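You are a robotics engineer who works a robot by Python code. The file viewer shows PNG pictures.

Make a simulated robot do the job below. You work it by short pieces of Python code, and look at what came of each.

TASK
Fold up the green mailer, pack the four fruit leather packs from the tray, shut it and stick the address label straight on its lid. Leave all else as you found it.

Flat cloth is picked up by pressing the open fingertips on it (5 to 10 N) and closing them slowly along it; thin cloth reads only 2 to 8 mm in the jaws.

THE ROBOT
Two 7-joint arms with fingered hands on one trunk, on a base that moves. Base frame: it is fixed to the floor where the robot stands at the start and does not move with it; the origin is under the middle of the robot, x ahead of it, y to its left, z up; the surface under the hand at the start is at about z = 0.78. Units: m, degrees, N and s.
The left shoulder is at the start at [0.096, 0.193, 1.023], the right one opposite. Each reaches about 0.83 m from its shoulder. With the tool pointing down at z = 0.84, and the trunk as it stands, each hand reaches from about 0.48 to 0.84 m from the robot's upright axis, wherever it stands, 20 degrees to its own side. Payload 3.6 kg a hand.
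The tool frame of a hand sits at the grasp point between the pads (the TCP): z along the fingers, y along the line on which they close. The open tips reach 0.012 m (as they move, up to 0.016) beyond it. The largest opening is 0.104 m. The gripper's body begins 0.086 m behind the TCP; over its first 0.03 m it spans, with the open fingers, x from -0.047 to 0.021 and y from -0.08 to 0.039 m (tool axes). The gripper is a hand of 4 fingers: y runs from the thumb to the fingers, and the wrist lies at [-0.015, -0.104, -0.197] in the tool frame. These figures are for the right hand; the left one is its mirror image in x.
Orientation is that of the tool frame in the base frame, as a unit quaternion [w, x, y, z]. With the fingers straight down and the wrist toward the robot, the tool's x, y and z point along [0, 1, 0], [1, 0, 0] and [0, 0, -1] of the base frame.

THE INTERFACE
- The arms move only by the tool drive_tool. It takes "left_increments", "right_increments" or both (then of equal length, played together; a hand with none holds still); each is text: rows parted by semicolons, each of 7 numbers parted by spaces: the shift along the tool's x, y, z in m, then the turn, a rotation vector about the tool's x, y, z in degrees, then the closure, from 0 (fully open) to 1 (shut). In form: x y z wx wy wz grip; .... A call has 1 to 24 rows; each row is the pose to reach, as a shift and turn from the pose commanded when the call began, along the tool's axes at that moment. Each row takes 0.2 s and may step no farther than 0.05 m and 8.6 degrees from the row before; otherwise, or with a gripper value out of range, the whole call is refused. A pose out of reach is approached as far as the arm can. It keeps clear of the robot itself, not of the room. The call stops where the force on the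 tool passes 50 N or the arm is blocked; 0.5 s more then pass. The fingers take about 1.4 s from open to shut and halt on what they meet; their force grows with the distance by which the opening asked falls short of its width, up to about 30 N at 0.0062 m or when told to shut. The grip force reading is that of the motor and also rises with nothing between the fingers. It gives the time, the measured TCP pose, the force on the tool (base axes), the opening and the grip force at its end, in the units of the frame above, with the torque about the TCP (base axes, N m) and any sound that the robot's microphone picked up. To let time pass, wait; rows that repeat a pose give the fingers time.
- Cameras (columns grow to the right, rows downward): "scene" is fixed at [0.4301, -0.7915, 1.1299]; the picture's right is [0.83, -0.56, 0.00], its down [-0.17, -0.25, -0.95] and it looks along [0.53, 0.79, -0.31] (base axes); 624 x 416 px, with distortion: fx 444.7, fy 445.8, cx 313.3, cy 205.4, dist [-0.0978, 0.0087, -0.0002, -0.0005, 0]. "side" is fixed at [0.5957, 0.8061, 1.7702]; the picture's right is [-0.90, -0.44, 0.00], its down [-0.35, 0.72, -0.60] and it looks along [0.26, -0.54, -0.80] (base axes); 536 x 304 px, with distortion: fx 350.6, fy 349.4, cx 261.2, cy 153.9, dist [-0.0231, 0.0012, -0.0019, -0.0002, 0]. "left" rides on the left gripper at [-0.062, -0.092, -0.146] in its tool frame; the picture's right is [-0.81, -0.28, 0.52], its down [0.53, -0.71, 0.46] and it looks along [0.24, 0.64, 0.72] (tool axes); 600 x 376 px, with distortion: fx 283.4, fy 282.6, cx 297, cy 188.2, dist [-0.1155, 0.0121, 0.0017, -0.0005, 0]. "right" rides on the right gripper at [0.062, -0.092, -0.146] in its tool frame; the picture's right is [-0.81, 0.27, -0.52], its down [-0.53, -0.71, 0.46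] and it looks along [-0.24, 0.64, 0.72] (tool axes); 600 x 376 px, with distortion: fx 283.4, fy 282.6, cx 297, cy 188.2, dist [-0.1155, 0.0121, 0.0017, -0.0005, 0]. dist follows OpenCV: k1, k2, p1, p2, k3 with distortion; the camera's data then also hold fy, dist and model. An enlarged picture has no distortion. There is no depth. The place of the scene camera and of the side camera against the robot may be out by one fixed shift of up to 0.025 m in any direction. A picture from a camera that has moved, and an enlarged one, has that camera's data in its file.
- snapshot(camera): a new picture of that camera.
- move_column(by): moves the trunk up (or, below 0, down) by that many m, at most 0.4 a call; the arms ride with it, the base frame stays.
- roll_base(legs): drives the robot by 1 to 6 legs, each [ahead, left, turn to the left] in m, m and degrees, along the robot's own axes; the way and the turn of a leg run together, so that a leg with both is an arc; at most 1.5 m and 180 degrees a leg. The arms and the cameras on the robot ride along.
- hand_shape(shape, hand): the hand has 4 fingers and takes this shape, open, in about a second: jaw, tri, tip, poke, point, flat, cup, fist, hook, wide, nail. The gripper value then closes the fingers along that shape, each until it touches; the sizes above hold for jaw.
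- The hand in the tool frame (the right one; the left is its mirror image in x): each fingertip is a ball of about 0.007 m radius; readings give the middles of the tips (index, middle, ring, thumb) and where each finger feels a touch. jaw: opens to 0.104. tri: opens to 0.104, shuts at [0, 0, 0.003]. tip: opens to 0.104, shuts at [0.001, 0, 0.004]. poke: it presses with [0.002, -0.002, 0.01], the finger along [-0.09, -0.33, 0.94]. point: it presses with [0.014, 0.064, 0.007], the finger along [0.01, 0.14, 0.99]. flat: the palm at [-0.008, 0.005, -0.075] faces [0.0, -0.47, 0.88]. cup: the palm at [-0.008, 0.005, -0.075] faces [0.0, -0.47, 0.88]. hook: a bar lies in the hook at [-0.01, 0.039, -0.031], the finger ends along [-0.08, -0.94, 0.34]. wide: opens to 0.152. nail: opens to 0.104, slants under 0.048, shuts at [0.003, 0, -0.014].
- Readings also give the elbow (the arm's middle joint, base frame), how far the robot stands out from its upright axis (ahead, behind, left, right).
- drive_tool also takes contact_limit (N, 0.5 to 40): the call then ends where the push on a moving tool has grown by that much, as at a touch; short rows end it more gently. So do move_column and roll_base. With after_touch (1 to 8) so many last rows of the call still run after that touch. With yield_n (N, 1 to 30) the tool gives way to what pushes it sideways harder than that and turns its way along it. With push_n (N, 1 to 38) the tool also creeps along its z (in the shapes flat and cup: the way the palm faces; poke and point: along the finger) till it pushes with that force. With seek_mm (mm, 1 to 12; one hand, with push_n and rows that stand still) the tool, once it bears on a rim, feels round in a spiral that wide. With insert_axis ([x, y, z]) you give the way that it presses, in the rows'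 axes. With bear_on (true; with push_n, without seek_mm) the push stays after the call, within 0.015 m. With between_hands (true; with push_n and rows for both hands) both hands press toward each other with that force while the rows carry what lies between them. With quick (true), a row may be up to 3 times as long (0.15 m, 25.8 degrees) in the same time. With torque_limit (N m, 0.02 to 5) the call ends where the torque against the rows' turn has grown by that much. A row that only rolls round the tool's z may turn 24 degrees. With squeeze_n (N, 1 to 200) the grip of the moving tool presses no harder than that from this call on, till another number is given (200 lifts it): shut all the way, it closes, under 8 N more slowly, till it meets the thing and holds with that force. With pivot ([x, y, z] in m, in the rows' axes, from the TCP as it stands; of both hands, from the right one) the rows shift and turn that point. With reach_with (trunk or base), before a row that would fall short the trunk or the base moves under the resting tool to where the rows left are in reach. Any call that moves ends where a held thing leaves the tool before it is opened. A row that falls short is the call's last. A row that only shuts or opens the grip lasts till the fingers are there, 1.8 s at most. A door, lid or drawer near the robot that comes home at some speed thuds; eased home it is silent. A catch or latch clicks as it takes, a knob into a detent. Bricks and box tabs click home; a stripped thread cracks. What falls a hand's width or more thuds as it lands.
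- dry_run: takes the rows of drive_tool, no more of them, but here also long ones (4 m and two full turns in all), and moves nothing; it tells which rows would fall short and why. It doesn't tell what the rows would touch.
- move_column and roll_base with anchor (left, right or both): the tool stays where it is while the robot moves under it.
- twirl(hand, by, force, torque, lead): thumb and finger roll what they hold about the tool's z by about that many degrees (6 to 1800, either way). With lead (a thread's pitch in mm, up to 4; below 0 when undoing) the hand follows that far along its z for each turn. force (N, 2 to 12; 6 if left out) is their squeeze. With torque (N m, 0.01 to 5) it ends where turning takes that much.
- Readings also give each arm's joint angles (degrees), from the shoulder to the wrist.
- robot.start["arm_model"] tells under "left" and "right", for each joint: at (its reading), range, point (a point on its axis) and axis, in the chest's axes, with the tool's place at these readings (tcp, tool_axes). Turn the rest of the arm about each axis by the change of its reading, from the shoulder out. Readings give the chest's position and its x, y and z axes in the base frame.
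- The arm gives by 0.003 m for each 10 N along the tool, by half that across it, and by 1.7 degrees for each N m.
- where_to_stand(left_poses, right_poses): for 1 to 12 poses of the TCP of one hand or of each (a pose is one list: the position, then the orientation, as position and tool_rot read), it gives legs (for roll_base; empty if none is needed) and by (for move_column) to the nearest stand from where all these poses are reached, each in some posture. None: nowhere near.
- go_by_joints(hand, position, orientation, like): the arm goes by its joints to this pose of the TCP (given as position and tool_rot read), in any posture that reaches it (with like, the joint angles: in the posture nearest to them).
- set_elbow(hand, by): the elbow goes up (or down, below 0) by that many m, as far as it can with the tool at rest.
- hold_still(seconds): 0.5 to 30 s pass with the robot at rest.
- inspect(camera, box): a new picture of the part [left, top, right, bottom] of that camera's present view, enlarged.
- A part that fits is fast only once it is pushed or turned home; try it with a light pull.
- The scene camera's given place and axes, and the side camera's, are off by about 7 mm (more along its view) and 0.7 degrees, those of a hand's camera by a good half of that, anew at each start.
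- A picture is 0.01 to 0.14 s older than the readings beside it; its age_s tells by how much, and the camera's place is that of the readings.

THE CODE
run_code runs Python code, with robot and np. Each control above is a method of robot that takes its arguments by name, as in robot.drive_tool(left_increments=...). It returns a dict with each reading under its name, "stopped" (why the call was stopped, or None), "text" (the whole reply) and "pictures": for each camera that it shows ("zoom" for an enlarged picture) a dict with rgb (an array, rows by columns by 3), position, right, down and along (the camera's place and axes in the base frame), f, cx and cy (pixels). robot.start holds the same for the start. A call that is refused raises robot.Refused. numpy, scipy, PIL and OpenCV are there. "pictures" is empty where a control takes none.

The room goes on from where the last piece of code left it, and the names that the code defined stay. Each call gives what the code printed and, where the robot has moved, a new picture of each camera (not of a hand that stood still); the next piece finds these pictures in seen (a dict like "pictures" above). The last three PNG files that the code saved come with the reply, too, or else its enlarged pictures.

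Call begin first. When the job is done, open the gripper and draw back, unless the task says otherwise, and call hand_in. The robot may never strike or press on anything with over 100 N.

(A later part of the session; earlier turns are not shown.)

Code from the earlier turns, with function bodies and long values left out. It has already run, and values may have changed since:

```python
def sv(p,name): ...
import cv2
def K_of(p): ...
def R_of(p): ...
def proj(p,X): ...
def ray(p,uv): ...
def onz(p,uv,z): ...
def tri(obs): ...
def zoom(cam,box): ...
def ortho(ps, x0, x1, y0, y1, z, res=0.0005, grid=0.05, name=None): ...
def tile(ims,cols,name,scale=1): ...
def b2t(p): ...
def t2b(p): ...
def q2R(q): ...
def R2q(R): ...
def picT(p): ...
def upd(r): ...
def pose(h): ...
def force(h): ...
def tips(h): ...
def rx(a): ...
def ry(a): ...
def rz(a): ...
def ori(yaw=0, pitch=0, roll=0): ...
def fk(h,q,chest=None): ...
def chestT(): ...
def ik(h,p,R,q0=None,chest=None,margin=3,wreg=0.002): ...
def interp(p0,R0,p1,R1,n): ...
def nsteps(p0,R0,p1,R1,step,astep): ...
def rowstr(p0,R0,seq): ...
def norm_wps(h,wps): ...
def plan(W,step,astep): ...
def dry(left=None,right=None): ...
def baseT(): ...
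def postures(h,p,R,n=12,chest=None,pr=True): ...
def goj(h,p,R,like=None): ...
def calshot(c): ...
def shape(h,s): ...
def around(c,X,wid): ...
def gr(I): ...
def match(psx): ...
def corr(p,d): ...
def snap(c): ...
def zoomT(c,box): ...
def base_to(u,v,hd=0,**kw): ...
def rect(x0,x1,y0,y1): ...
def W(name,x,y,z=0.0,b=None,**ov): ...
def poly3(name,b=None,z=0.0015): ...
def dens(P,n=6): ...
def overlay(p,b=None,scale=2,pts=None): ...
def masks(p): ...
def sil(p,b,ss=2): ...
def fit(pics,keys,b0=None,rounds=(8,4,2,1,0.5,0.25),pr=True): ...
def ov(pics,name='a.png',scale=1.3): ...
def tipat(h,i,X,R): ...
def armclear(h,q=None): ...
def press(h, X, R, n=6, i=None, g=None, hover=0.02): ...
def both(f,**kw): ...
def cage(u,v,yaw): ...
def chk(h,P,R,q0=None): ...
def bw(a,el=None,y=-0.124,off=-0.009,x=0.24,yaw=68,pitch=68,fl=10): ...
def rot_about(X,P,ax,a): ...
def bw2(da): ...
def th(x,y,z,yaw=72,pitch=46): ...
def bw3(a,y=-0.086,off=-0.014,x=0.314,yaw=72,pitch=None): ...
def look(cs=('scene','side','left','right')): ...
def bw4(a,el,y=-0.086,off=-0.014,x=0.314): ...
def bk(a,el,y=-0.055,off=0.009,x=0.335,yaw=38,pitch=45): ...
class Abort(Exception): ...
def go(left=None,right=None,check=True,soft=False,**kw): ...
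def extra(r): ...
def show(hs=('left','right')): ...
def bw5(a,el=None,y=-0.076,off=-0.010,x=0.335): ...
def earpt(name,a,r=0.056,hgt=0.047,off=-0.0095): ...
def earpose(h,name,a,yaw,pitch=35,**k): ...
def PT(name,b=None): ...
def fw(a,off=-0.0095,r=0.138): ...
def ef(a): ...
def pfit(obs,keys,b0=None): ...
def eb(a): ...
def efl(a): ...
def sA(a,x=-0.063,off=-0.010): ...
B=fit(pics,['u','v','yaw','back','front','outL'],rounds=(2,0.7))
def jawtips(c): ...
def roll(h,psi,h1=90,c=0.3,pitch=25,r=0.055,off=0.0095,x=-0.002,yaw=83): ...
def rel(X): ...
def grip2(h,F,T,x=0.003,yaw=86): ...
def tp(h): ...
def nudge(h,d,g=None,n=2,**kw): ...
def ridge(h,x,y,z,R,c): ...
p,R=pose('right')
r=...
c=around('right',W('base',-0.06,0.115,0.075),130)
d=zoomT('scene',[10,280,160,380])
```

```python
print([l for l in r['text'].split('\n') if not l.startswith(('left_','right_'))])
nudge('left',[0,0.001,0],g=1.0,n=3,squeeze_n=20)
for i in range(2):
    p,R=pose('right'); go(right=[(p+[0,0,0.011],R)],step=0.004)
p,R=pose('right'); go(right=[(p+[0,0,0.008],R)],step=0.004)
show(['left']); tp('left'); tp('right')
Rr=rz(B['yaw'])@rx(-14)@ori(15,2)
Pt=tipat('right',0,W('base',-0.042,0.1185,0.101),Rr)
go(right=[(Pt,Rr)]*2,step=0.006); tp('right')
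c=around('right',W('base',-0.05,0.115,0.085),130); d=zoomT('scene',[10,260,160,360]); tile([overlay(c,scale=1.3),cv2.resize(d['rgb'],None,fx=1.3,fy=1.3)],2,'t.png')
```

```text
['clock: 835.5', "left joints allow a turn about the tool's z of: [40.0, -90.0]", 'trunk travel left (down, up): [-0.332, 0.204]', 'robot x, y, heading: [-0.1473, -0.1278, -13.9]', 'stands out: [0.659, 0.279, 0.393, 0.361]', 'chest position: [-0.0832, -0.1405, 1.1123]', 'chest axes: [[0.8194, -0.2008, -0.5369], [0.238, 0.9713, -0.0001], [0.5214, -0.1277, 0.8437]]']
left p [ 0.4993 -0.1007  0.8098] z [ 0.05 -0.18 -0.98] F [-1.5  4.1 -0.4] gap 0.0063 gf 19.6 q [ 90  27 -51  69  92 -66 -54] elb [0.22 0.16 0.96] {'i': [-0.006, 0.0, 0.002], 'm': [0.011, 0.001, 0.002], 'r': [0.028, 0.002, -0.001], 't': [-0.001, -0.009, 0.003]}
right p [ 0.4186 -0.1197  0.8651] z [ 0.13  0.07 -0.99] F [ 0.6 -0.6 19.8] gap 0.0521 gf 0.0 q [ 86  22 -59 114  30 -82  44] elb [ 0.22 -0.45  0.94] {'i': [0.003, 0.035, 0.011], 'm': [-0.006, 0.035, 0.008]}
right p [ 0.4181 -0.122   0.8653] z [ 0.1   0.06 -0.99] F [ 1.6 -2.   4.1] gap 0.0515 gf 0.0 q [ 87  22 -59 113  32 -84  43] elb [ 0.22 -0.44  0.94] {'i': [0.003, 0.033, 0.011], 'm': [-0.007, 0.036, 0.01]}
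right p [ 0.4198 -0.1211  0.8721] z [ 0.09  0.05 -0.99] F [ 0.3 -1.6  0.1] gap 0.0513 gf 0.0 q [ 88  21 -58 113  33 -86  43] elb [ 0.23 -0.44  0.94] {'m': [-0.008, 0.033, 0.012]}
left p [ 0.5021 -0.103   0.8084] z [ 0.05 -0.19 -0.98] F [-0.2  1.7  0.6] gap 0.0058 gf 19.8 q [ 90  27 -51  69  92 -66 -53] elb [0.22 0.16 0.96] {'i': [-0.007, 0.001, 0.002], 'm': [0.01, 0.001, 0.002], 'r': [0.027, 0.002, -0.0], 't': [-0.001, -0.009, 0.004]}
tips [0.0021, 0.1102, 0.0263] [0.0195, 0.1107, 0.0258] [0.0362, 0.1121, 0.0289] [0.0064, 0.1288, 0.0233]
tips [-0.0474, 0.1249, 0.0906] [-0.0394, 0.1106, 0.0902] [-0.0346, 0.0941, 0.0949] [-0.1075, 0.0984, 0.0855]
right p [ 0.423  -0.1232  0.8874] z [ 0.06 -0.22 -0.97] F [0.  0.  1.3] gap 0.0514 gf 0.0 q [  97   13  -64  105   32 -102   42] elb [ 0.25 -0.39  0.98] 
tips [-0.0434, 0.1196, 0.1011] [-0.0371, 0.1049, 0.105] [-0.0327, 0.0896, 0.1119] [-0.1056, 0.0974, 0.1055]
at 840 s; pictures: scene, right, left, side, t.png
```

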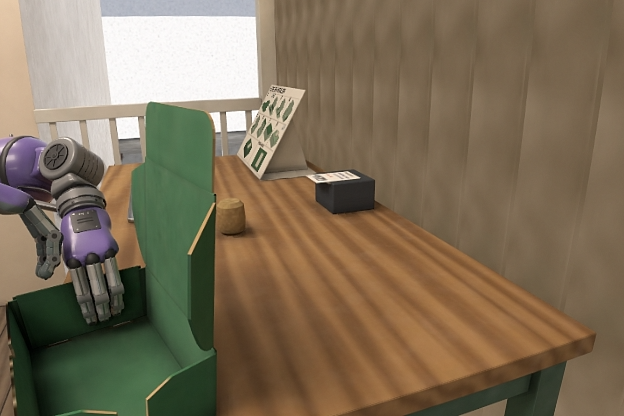

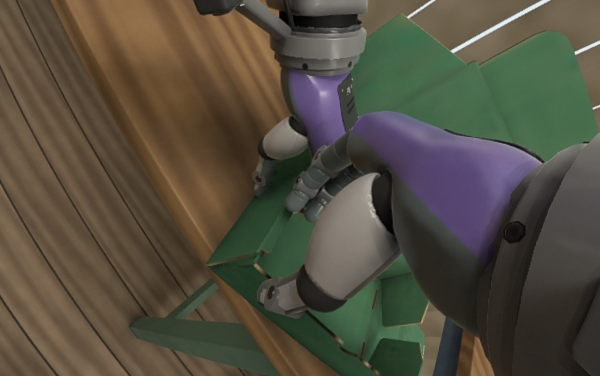

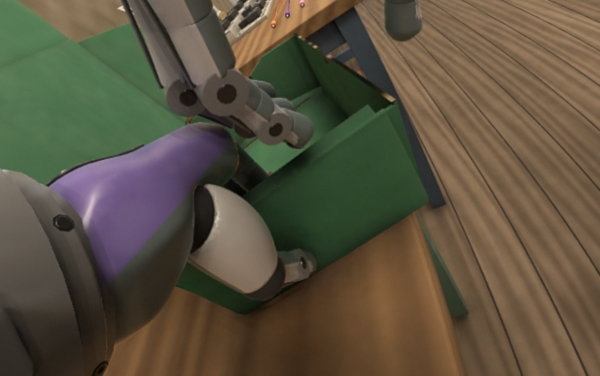

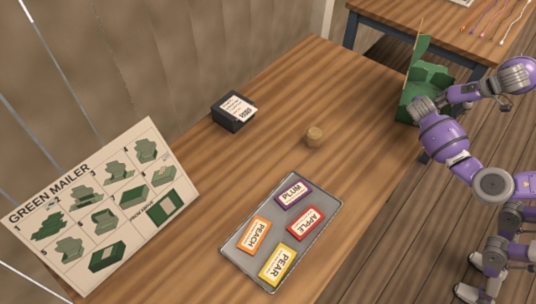

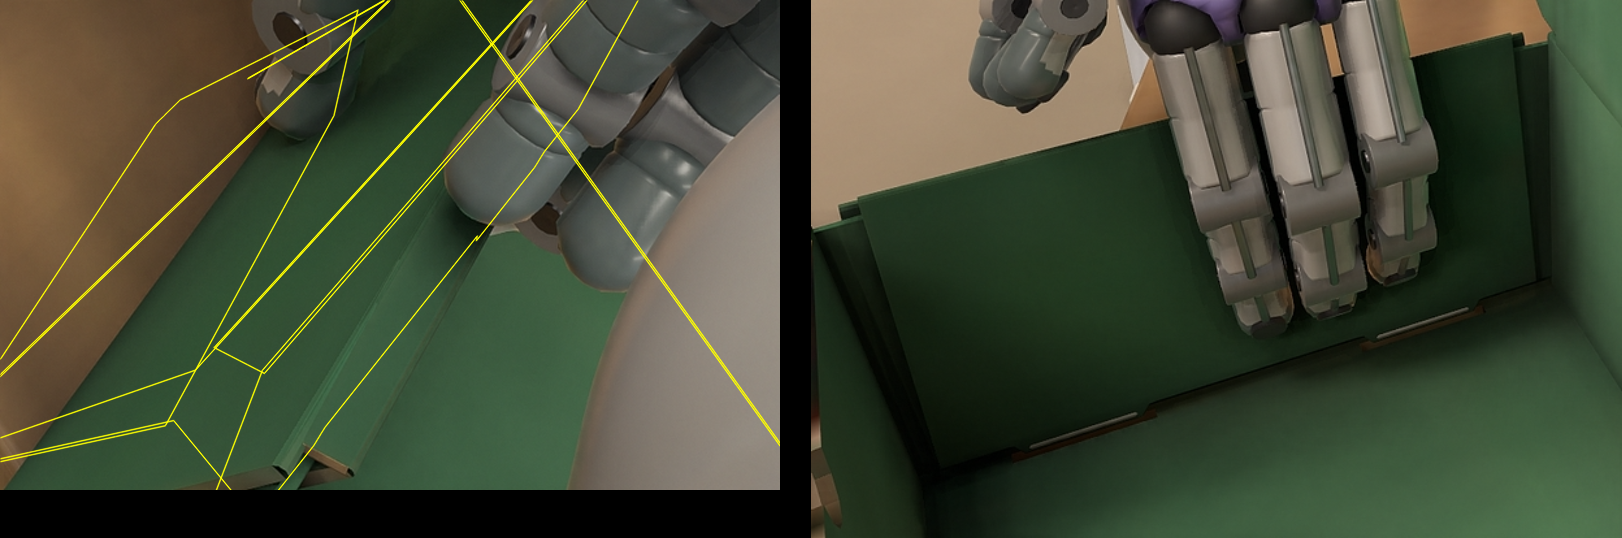

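```python
B.update(spL=68,inL=114,front=87,back=86,yaw=13,u=0.52)
pl=snap('left'); pr=snap('right'); a=around('side',W('base',0,0,0.1),170); b=zoomT('scene',[0,80,330,416])
B.update(fit([pl,pr,a,b],['u','v','yaw','back','front']))
c=around('right',W('base',-0.06,0.115,0.085),130); d=around('left',W('base',-0.05,0.115,0.06),230)
ov([c,d,a,b],'a.png',1.35); print(B); tp('left'); tp('right')
```

```text
fit {'u': 0.5255, 'v': -0.2213, 'yaw': 15.6, 'back': 85.6, 'front': 85.9} 8828
{'u': 0.5255000000000001, 'v': -0.22125, 'yaw': 15.625, 'front': 85.875, 'back': 85.625, 'lid': 0, 'tuck': 0, 'efL': 76, 'ebL': 80, 'flL': 0.0, 'outL': 90, 'spL': 68, 'inL': 114, 'efR': 73.88675277104777, 'ebR': 75.65164700498869, 'flR': 39.0, 'outR': 0, 'spR': -0.75, 'inR': 0.0}
tips [0.0039, 0.1138, 0.0256] [0.0192, 0.1132, 0.0255] [0.0364, 0.1114, 0.0296] [0.0084, 0.1321, 0.0231]
tips [-0.0418, 0.1309, 0.1011] [-0.0376, 0.1155, 0.105] [-0.0352, 0.0998, 0.1119] [-0.1064, 0.1173, 0.1055]
at 840 s; pictures: a.png
```

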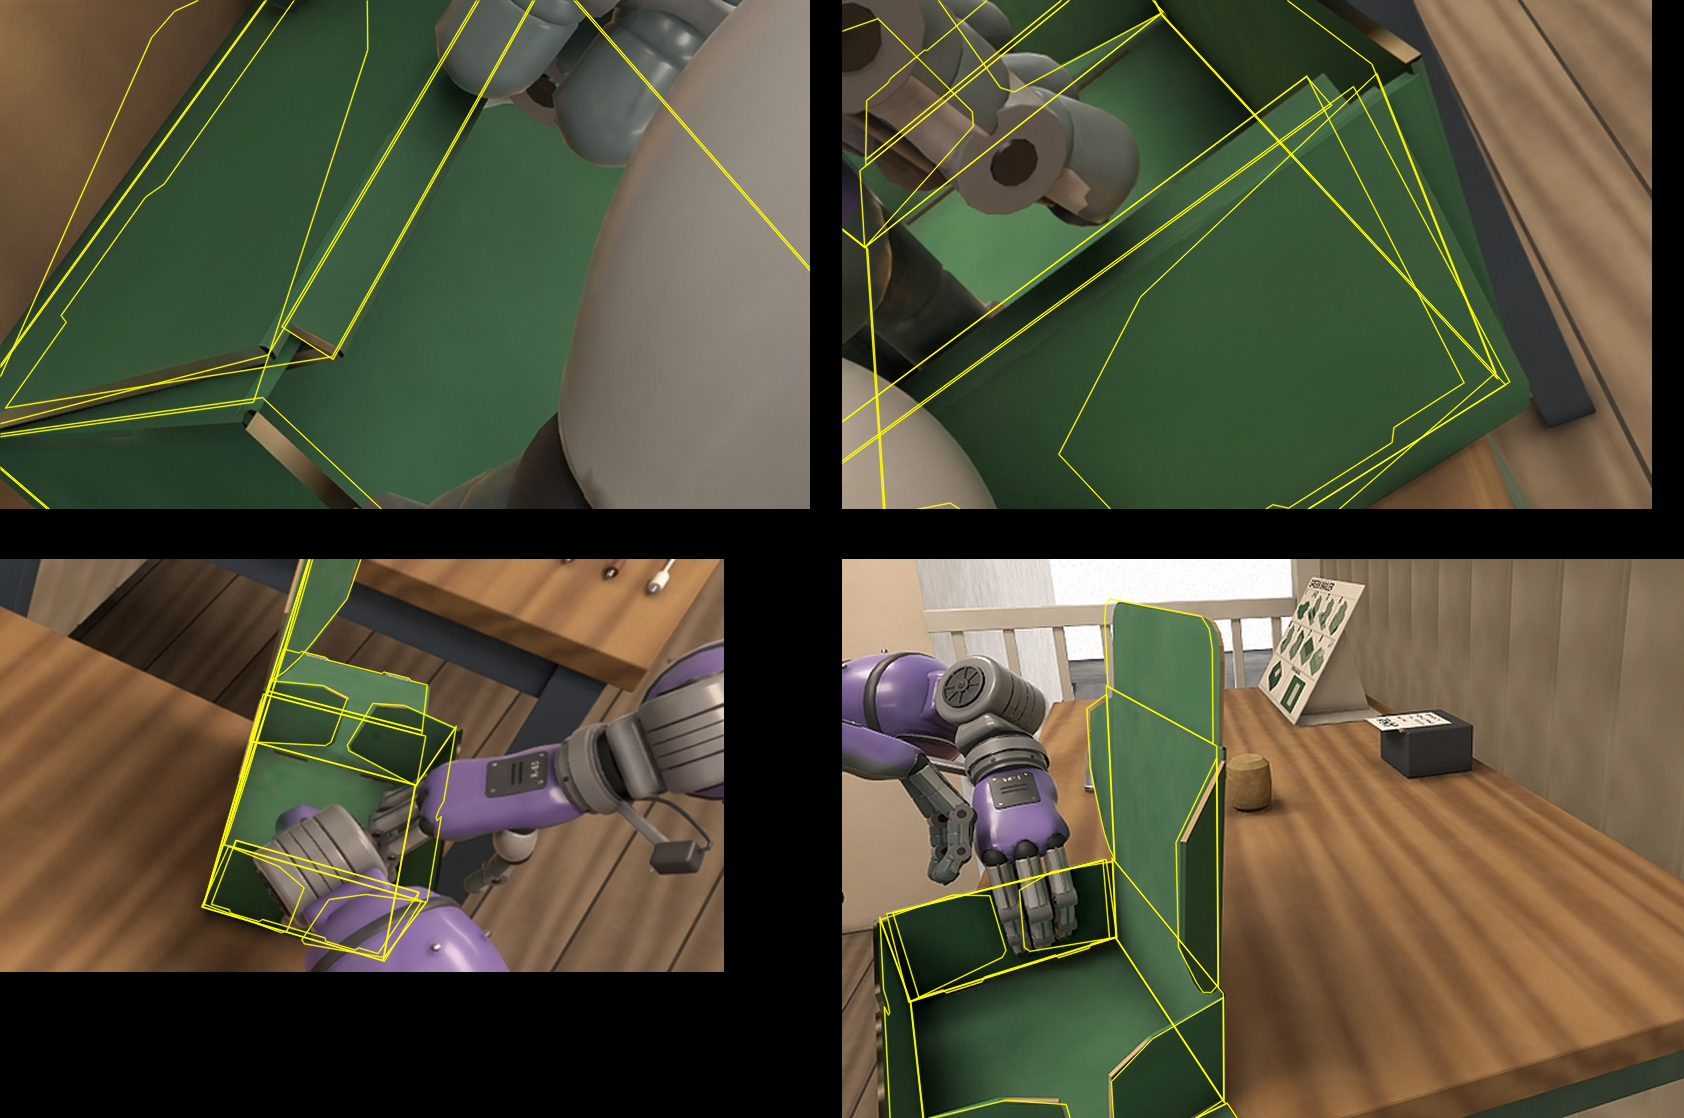

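```python
Rr=rz(B['yaw'])@rx(-12)@ori(8,0)
Pt=tipat('right',0,W('base',-0.040,0.117,0.098),Rr)
go(right=[(Pt,Rr)]*2,step=0.006); tp('right')
go(right=[(Pt+[0,0,-0.016],Rr)],step=0.002,contact_limit=4); tp('right')
c0=around('right',W('base',-0.05,0.115,0.085),130)
p,R=pose('right'); go(right=[(p+[0,0,-0.005],R)]*2,step=0.002); tp('right')
c=around('right',W('base',-0.05,0.115,0.085),130); d=zoomT('scene',[10,280,160,380]); tile([c0['rgb'],c['rgb'],d['rgb']],2,'t.png',1.3)
```

```text
right p [ 0.4278 -0.1369  0.8846] z [ 0.05 -0.2  -0.98] F [-0.   0.2  0.4] gap 0.0514 gf 0.1 q [ 95  16 -62 106  33 -99  41] elb [ 0.25 -0.41  0.97] 
tips [-0.041, 0.117, 0.0985] [-0.0366, 0.1016, 0.1019] [-0.034, 0.0857, 0.1085] [-0.1055, 0.1025, 0.1027]
   STOPPED stopped in row 7 (right hand): the force on the tool changed by as much as was asked (hand on the other arm); the commanded pose now lies on the row's line, as far along as the tool got
right p [ 0.4295 -0.1367  0.8765] z [ 0.06 -0.2  -0.98] F [ 0.6 -0.9  1.7] gap 0.0518 gf 0.1 q [ 95  16 -62 106  32 -98  41] elb [ 0.25 -0.41  0.97] {'i': [0.01, 0.036, 0.012]}
tips [-0.0386, 0.117, 0.0898] [-0.0349, 0.1013, 0.0939] [-0.0324, 0.0854, 0.1005] [-0.1038, 0.1022, 0.0945]
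right p [ 0.4294 -0.1372  0.8763] z [ 0.06 -0.19 -0.98] F [-0.1 -1.   7.1] gap 0.0518 gf 0.0 q [ 94  16 -62 106  32 -98  41] elb [ 0.25 -0.41  0.97] {'i': [0.009, 0.034, 0.012], 'm': [-0.01, 0.058, -0.022]}
tips [-0.0387, 0.1157, 0.0903] [-0.0351, 0.1008, 0.094] [-0.0327, 0.0848, 0.1005] [-0.104, 0.1018, 0.094]
at 844 s; pictures: scene, right, side, t.png
```

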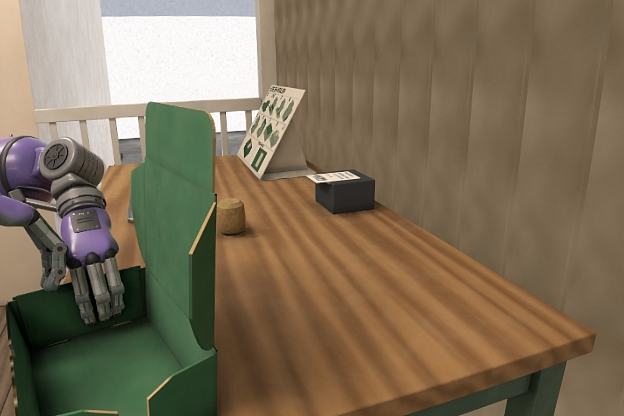

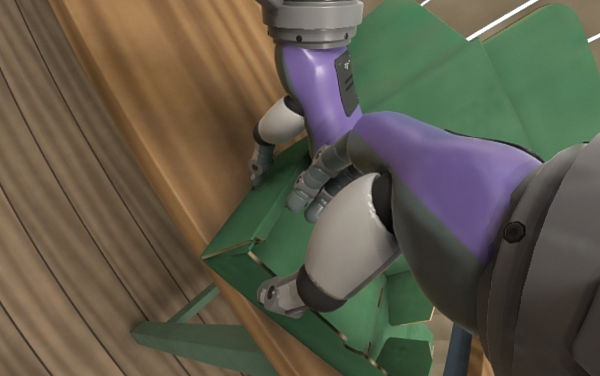

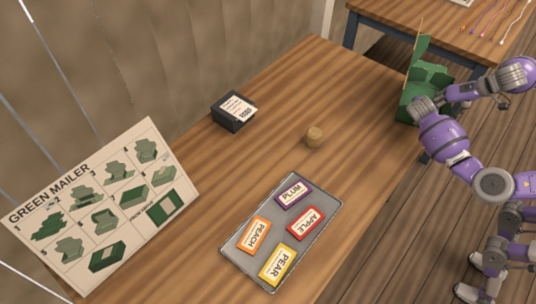

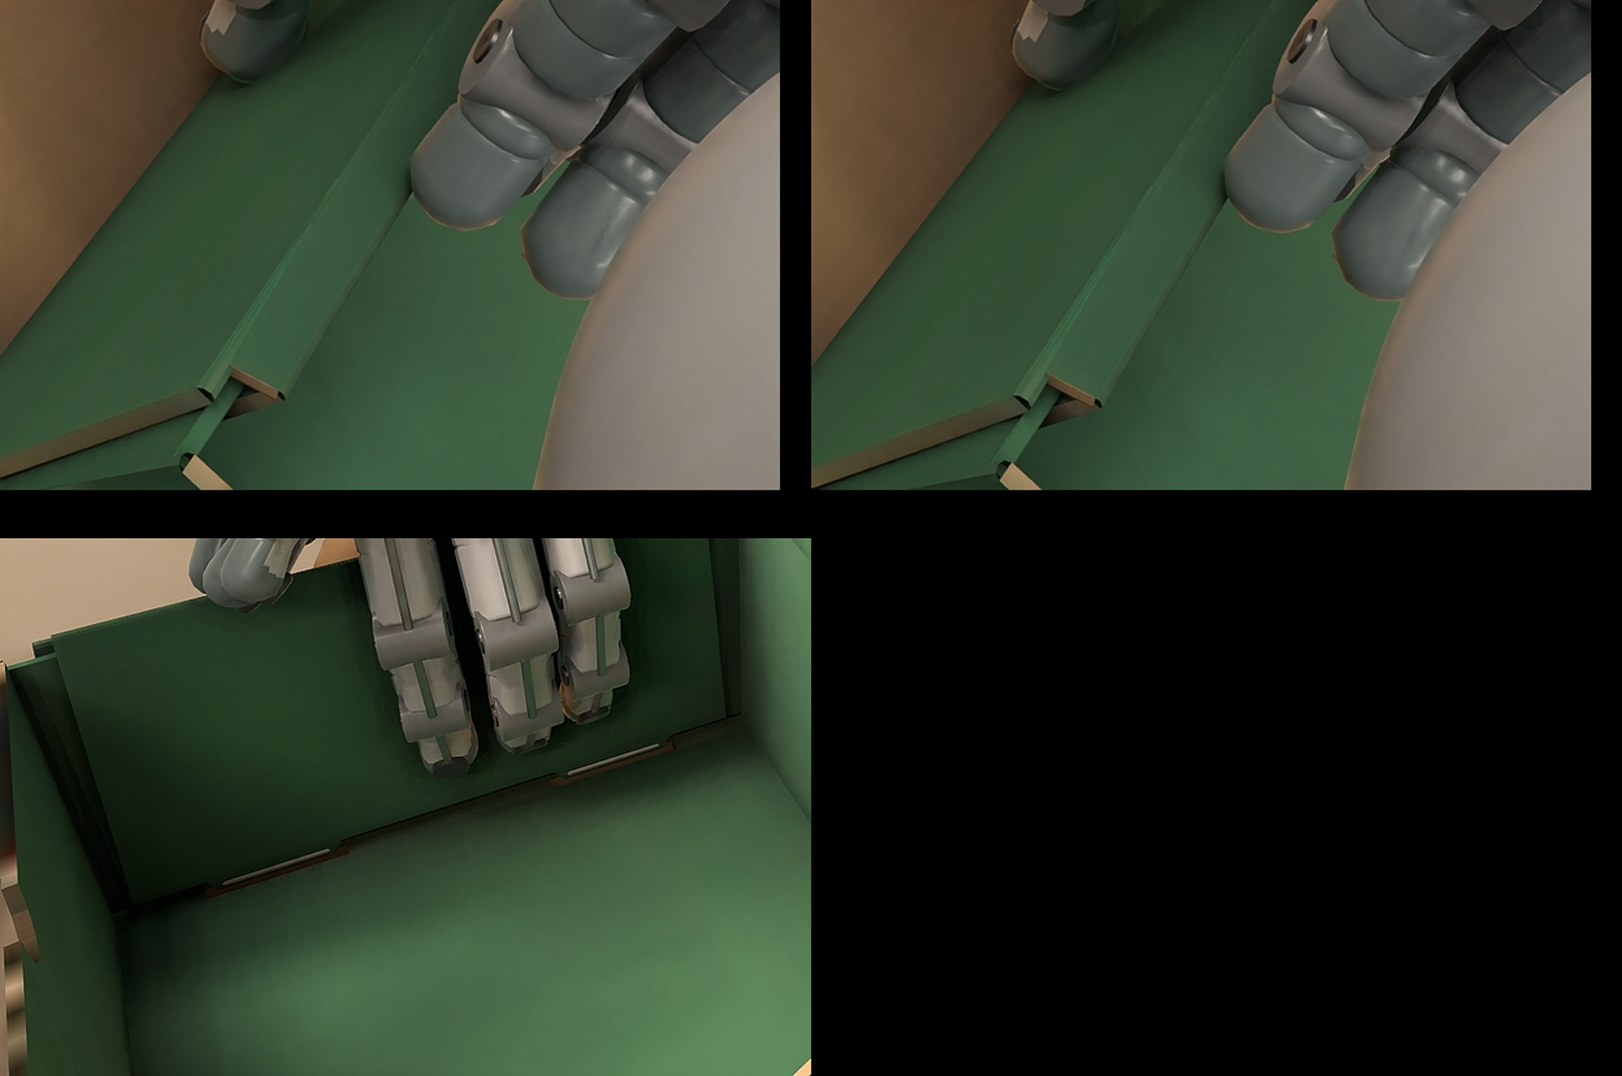

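```python
p,R=pose('right'); go(right=[(p+[-0.003,0,0.009],R)],step=0.004,quiet=True)
Rr=rz(B['yaw'])@rx(-10)@ori(8,4)
Pt=tipat('right',0,W('base',-0.048,0.1175,0.096),Rr)
go(right=[(Pt,Rr)]*2,step=0.006); tp('right')
go(right=[(Pt+[0,0,-0.014],Rr)],step=0.002,contact_limit=4); tp('right')
for i in range(3):
    p,R=pose('right'); r=go(right=[(p+[0,0,-0.004],R)]*2,step=0.002); tp('right')
    if force('right')[2]>22: break
c=around('right',W('base',-0.05,0.115,0.085),130); d=zoomT('scene',[10,280,160,380]); tile([c['rgb'],d['rgb']],2,'t.png',1.3)
```

```text
right p [ 0.4197 -0.1403  0.8807] z [ 0.11 -0.15 -0.98] F [ 0.2  1.3 -0.1] gap 0.0521 gf 0.1 q [ 92  19 -62 112  30 -97  43] elb [ 0.24 -0.43  0.96] 
tips [-0.0478, 0.1166, 0.0964] [-0.0452, 0.1007, 0.1002] [-0.043, 0.0846, 0.1063] [-0.114, 0.1013, 0.0962]
right p [ 0.4195 -0.139   0.8683] z [ 0.12 -0.14 -0.98] F [ 0.6 -1.7  2.5] gap 0.052 gf 0.0 q [ 91  19 -62 112  28 -95  43] elb [ 0.23 -0.42  0.95] {'i': [0.011, 0.034, 0.006]}
tips [-0.0476, 0.1181, 0.0843] [-0.045, 0.1022, 0.0881] [-0.0428, 0.0861, 0.0941] [-0.1138, 0.1024, 0.0836]
right p [ 0.4183 -0.1396  0.8623] z [ 0.11 -0.14 -0.98] F [-0.6 -2.2  2.2] gap 0.052 gf 0.0 q [ 90  19 -63 112  28 -95  43] elb [ 0.23 -0.43  0.95] {'i': [0.012, 0.035, 0.002]}
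tips [-0.049, 0.1178, 0.0781] [-0.0463, 0.1019, 0.0819] [-0.0441, 0.0858, 0.0879] [-0.1151, 0.1022, 0.0777]
right p [ 0.419  -0.1404  0.8585] z [ 0.11 -0.14 -0.98] F [ 0.4 -2.2  2.3] gap 0.0522 gf 0.0 q [ 90  19 -63 112  27 -94  43] elb [ 0.23 -0.43  0.95] {'i': [0.012, 0.037, -0.002]}
tips [-0.0491, 0.1167, 0.0745] [-0.0459, 0.101, 0.0781] [-0.0436, 0.0849, 0.0841] [-0.1146, 0.1012, 0.0739]
right p [ 0.4188 -0.1395  0.8559] z [ 0.11 -0.14 -0.98] F [ 0.8 -2.4  3.5] gap 0.0522 gf 0.1 q [ 89  20 -63 112  27 -94  43] elb [ 0.23 -0.42  0.94] {'i': [0.013, 0.039, -0.006]}
tips [-0.0482, 0.1178, 0.0723] [-0.0457, 0.1019, 0.0755] [-0.0435, 0.0858, 0.0815] [-0.1145, 0.1021, 0.0713]
at 851 s; pictures: scene, right, side, t.png
```

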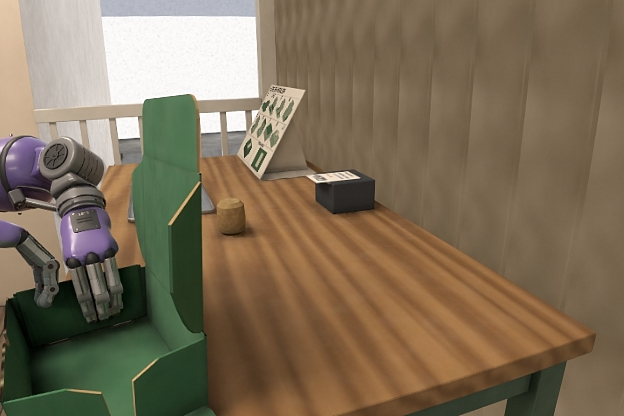

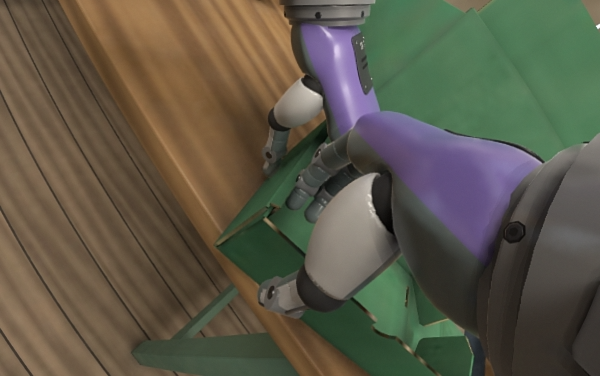

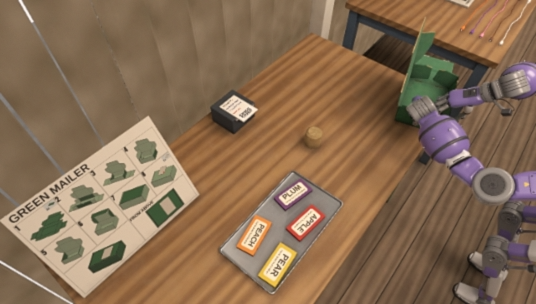

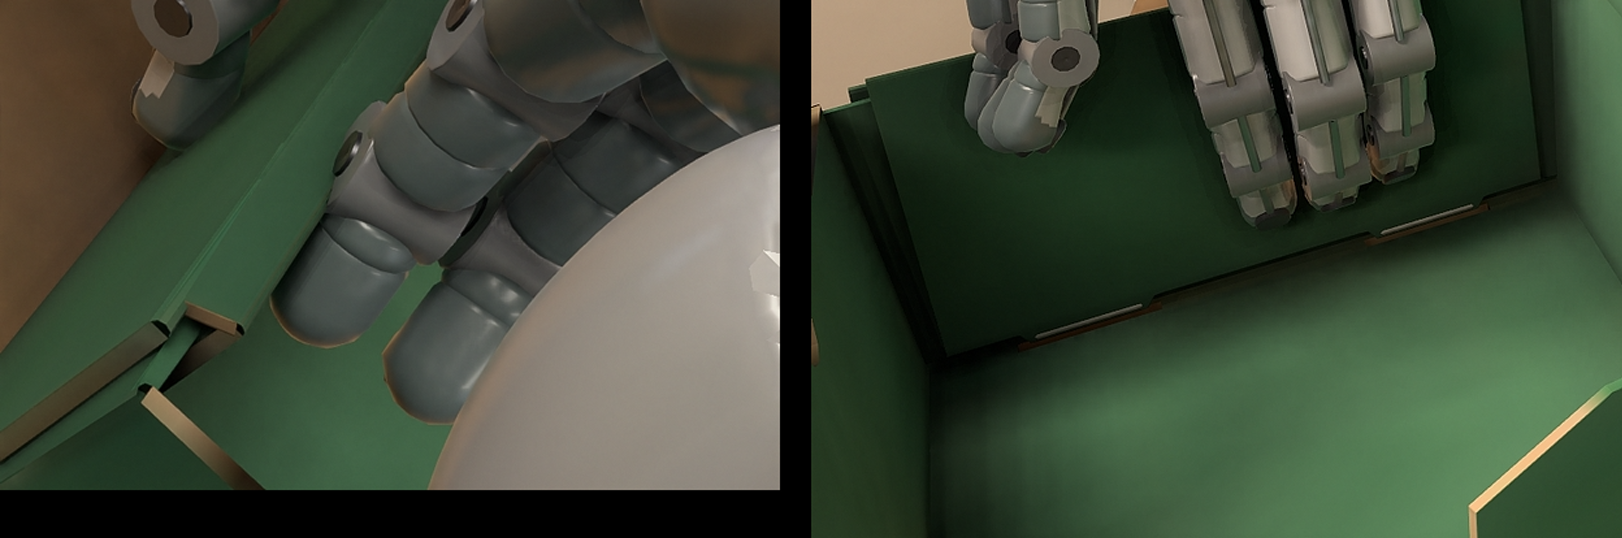

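```python
Pt=tipat('right',0,W('base',-0.048,0.1175,0.099),Rr)
go(right=[(Pt,Rr)],step=0.003); tp('right')
Rr=rz(B['yaw'])@rx(-4)@ori(8,4)
Pt=tipat('right',0,W('base',-0.048,0.1215,0.097),Rr)
go(right=[(Pt,Rr)]*2,step=0.004); tp('right'); show(['left']); tp('left')
c=around('right',W('base',-0.05,0.115,0.085),130); d=zoomT('scene',[0,250,230,416]); tile([overlay(c,scale=1.3),overlay(d,scale=1.3)],2,'t.png')
```

```text
right p [ 0.4192 -0.1406  0.8804] z [ 0.12 -0.13 -0.98] F [ 0.2  0.8 -0.1] gap 0.0521 gf 0.1 q [ 92  19 -61 113  30 -96  42] elb [ 0.24 -0.43  0.95] 
tips [-0.0482, 0.117, 0.097] [-0.0456, 0.1011, 0.1001] [-0.0432, 0.0849, 0.106] [-0.1144, 0.1006, 0.0956]
right p [ 0.4169 -0.1364  0.8807] z [ 0.08 -0.04 -1.  ] F [ 0.4  0.4 -0.2] gap 0.0521 gf 0.0 q [ 90  20 -58 113  32 -94  44] elb [ 0.23 -0.43  0.95] 
tips [-0.0492, 0.1214, 0.0979] [-0.0469, 0.1052, 0.0994] [-0.0447, 0.0885, 0.1037] [-0.1157, 0.1064, 0.0958]
left p [ 0.502  -0.1032  0.8081] z [ 0.05 -0.19 -0.98] F [ 0.5 -0.6  0.4] gap 0.0061 gf 19.8 q [ 90  27 -51  69  92 -66 -53] elb [0.22 0.16 0.96] {'i': [-0.005, 0.002, 0.001], 'm': [0.011, 0.0, 0.002], 'r': [0.026, 0.0, -0.001], 't': [-0.0, -0.009, 0.003]}
tips [0.0044, 0.1138, 0.0258] [0.0193, 0.1146, 0.0256] [0.0359, 0.1141, 0.0288] [0.0097, 0.132, 0.0234]
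at 854 s; pictures: scene, right, side, t.png
```

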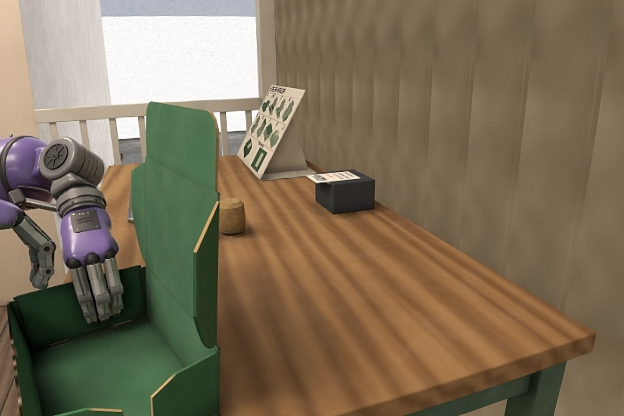

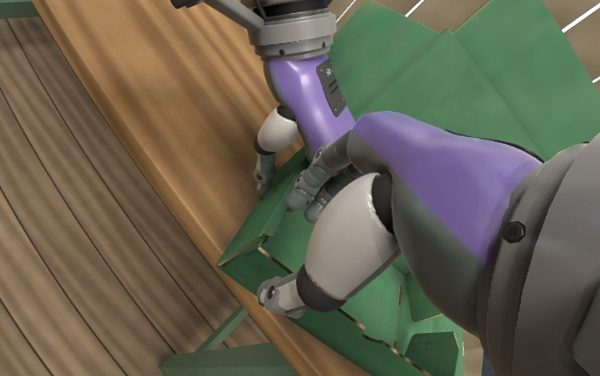

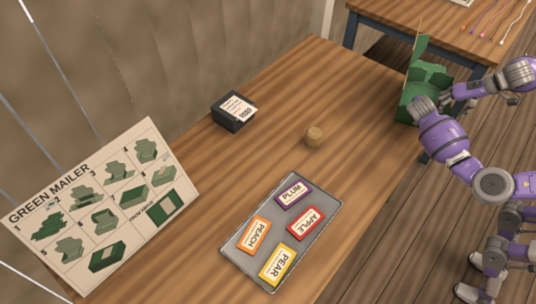

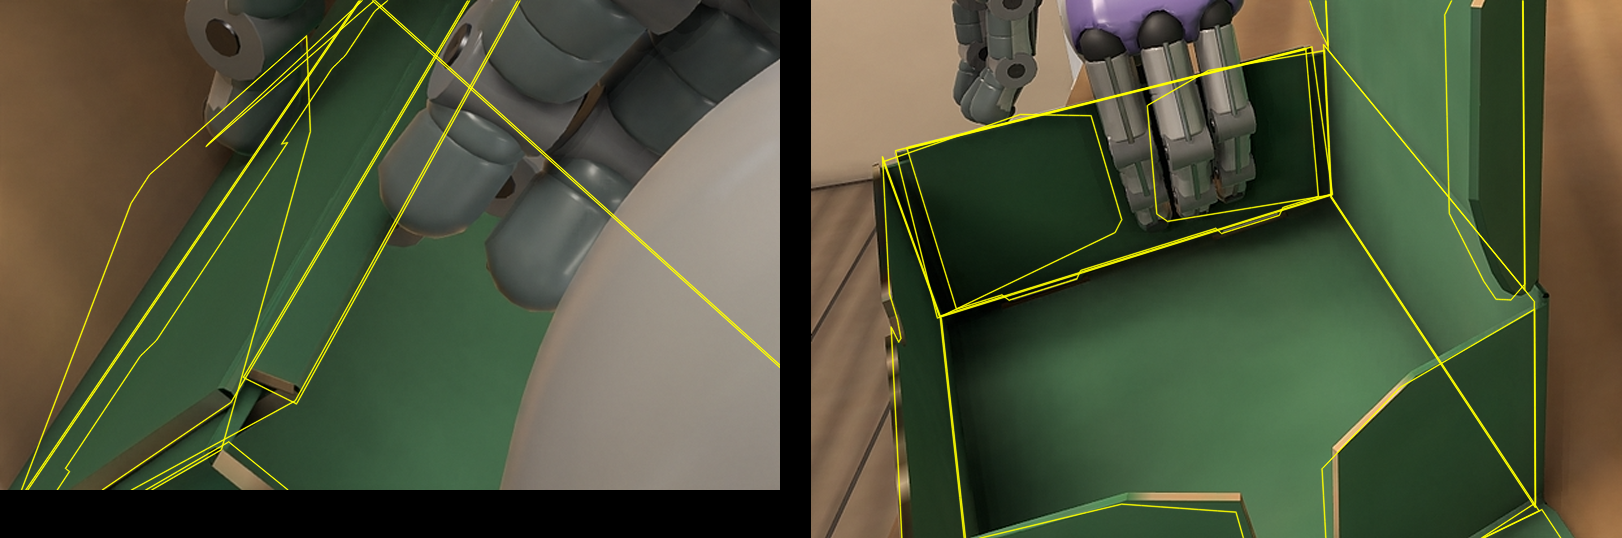

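```python
Pt=tipat('right',0,W('base',-0.048,0.1212,0.097),Rr)
go(right=[(Pt+[0,0,-0.010],Rr)],step=0.002,contact_limit=3); tp('right')
for i in range(4):
    p,R=pose('right'); r=go(right=[(p+[0,0,-0.003],R)]*2,step=0.002); tp('right')
    if force('right')[2]>22 or rel(tips('right')[0])[2]<0.085: break
c=around('right',W('base',-0.05,0.115,0.085),130); d=zoomT('scene',[10,280,160,380]); tile([c['rgb'],d['rgb']],2,'t.png',1.3)
```

```text
STOPPED stopped in row 6 (right hand): the force on the tool changed by as much as was asked; the commanded pose now lies on the row's line, as far along as the tool got
right p [ 0.4185 -0.1367  0.8734] z [ 0.08 -0.04 -1.  ] F [ 0.4 -1.   1.1] gap 0.0522 gf 0.1 q [ 89  21 -59 113  32 -92  44] elb [ 0.23 -0.43  0.95] {'i': [0.004, 0.037, 0.012]}
tips [-0.0478, 0.1209, 0.0908] [-0.0453, 0.1048, 0.0924] [-0.043, 0.0881, 0.0966] [-0.1141, 0.1053, 0.0883]
right p [ 0.4195 -0.137   0.8717] z [ 0.09 -0.03 -1.  ] F [-0.   0.9  5.2] gap 0.0522 gf 0.1 q [ 89  21 -59 113  31 -91  44] elb [ 0.23 -0.44  0.95] {'i': [0.004, 0.036, 0.01]}
tips [-0.0473, 0.1202, 0.0901] [-0.0444, 0.1043, 0.0908] [-0.0421, 0.0876, 0.0951] [-0.1132, 0.1046, 0.0864]
right p [ 0.4185 -0.1346  0.8706] z [ 0.1  -0.03 -0.99] F [-0.9  1.   8.6] gap 0.0516 gf 0.0 q [ 89  21 -59 113  31 -91  44] elb [ 0.23 -0.44  0.95] {'i': [0.003, 0.035, 0.013]}
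tips [-0.0492, 0.1223, 0.0881] [-0.0447, 0.1069, 0.09] [-0.0425, 0.0902, 0.0943] [-0.1135, 0.1072, 0.085]
right p [ 0.4189 -0.1352  0.8712] z [ 0.1  -0.03 -0.99] F [-0.8 -0.2 14. ] gap 0.052 gf 0.1 q [ 88  21 -59 113  30 -90  44] elb [ 0.23 -0.44  0.94] {'i': [0.005, 0.035, 0.011]}
tips [-0.0479, 0.1215, 0.0889] [-0.0445, 0.1061, 0.091] [-0.0423, 0.0894, 0.0952] [-0.1131, 0.1066, 0.0853]
right p [ 0.4198 -0.1355  0.8726] z [ 0.11 -0.02 -0.99] F [-2.5  0.2 18.3] gap 0.0517 gf 0.1 q [ 88  21 -59 113  30 -90  44] elb [ 0.23 -0.44  0.95] {'i': [0.002, 0.034, 0.01]}
tips [-0.0469, 0.1206, 0.0903] [-0.0437, 0.1057, 0.0926] [-0.0414, 0.089, 0.0968] [-0.1123, 0.1059, 0.0864]
at 859 s; pictures: scene, right, side, t.png
```

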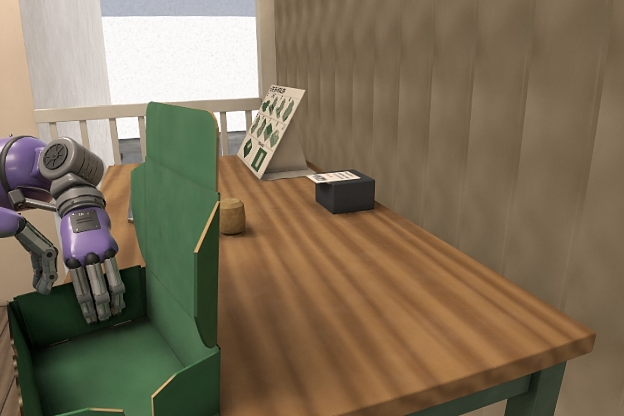

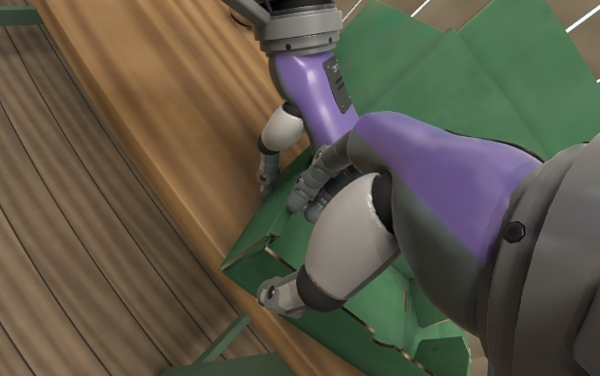

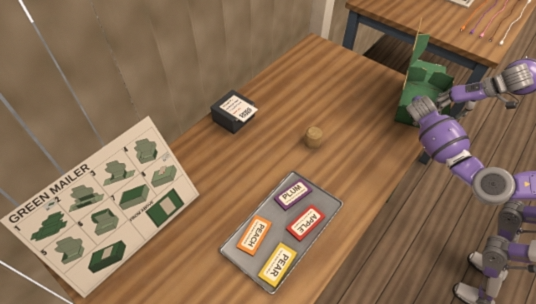

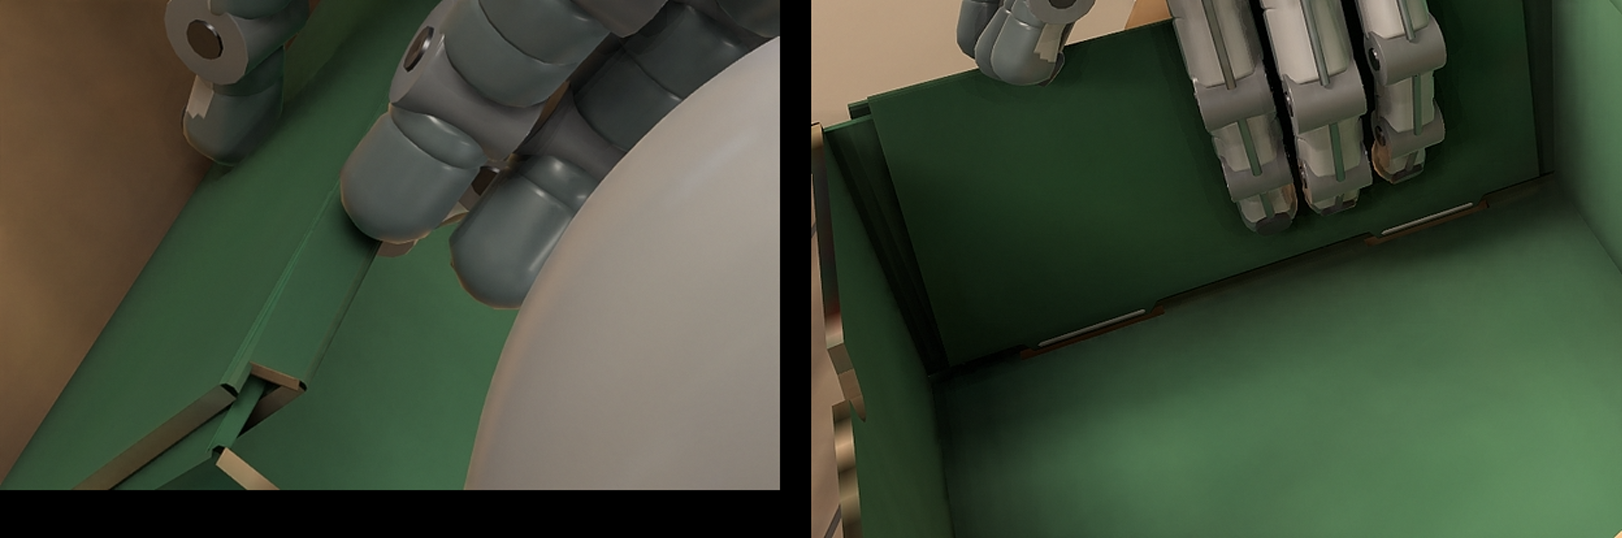

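```python
p,R=pose('right'); r=go(right=[(p+[0,0,-0.0055],R)]*2,step=0.002); tp('right')
ims=[]
for sq,c in ((6,1.0),(2,1.0),(5,0.90)):
    nudge('left',[0,0,0],g=c,n=4,squeeze_n=sq); tp('left'); show(['right'])
    ims.append(zoomT('scene',[25,300,145,370])['rgb'])
c=around('right',W('base',-0.05,0.115,0.085),130); tile([c['rgb']]+ims,2,'t.png',1.3)
```

```text
right p [ 0.4205 -0.1348  0.8706] z [ 0.12 -0.01 -0.99] F [-4.4 -2.  27.2] gap 0.0516 gf 0.1 q [ 88  22 -59 114  29 -89  44] elb [ 0.23 -0.44  0.94] {'i': [0.004, 0.034, 0.011]}
tips [-0.0466, 0.1227, 0.0892] [-0.0429, 0.1061, 0.0911] [-0.0407, 0.0894, 0.0953] [-0.1114, 0.1065, 0.0839]
left p [ 0.5001 -0.1031  0.8107] z [ 0.05 -0.18 -0.98] F [ 3.   1.3 -0.9] gap 0.0041 gf 5.7 q [ 90  27 -51  69  92 -66 -53] elb [0.22 0.16 0.96] {'i': [-0.007, 0.001, 0.002], 'm': [0.011, 0.0, 0.003], 'r': [0.028, -0.0, -0.001], 't': [0.001, -0.009, 0.003]}
tips [0.0012, 0.1136, 0.0282] [0.0186, 0.1134, 0.0268] [0.0353, 0.1142, 0.0316] [0.0093, 0.1352, 0.0246]
right p [ 0.4191 -0.1341  0.8696] z [ 0.12 -0.02 -0.99] F [-4.7 -3.2 26.7] gap 0.0517 gf 0.0 q [ 88  22 -59 114  29 -89  44] elb [ 0.23 -0.44  0.94] {'i': [0.003, 0.035, 0.011]}
left p [ 0.5    -0.1033  0.8111] z [ 0.05 -0.18 -0.98] F [0.8 1.4 0.3] gap 0.0053 gf 2.3 q [ 90  27 -51  69  92 -66 -53] elb [0.22 0.16 0.96] {'i': [-0.007, 0.001, 0.003], 'm': [0.01, -0.001, 0.003], 't': [0.0, -0.009, 0.004]}
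tips [0.0011, 0.1137, 0.0278] [0.0184, 0.1132, 0.0272] [0.0344, 0.1128, 0.0318] [0.0091, 0.135, 0.025]
right p [ 0.4192 -0.1345  0.8695] z [ 0.12 -0.02 -0.99] F [-4.4 -3.3 26.3] gap 0.0517 gf 0.1 q [ 88  22 -59 114  29 -89  44] elb [ 0.23 -0.44  0.94] {'i': [0.004, 0.035, 0.011]}
left p [ 0.4991 -0.1031  0.8117] z [ 0.05 -0.18 -0.98] F [-0.3  0.9  0.4] gap 0.0107 gf 0.0 q [ 90  27 -51  69  92 -66 -53] elb [0.22 0.16 0.96] {'t': [0.0, -0.009, 0.004]}
tips [-0.0, 0.1079, 0.0296] [0.0171, 0.1082, 0.03] [0.0325, 0.1069, 0.0343] [0.0069, 0.1351, 0.0254]
right p [ 0.4189 -0.1345  0.8694] z [ 0.12 -0.02 -0.99] F [-5.3 -3.8 25.6] gap 0.0522 gf 0.1 q [ 88  22 -59 114  29 -89  44] elb [ 0.23 -0.44  0.94] {'i': [0.004, 0.034, 0.01]}
at 864 s; pictures: scene, left, side, t.png
```

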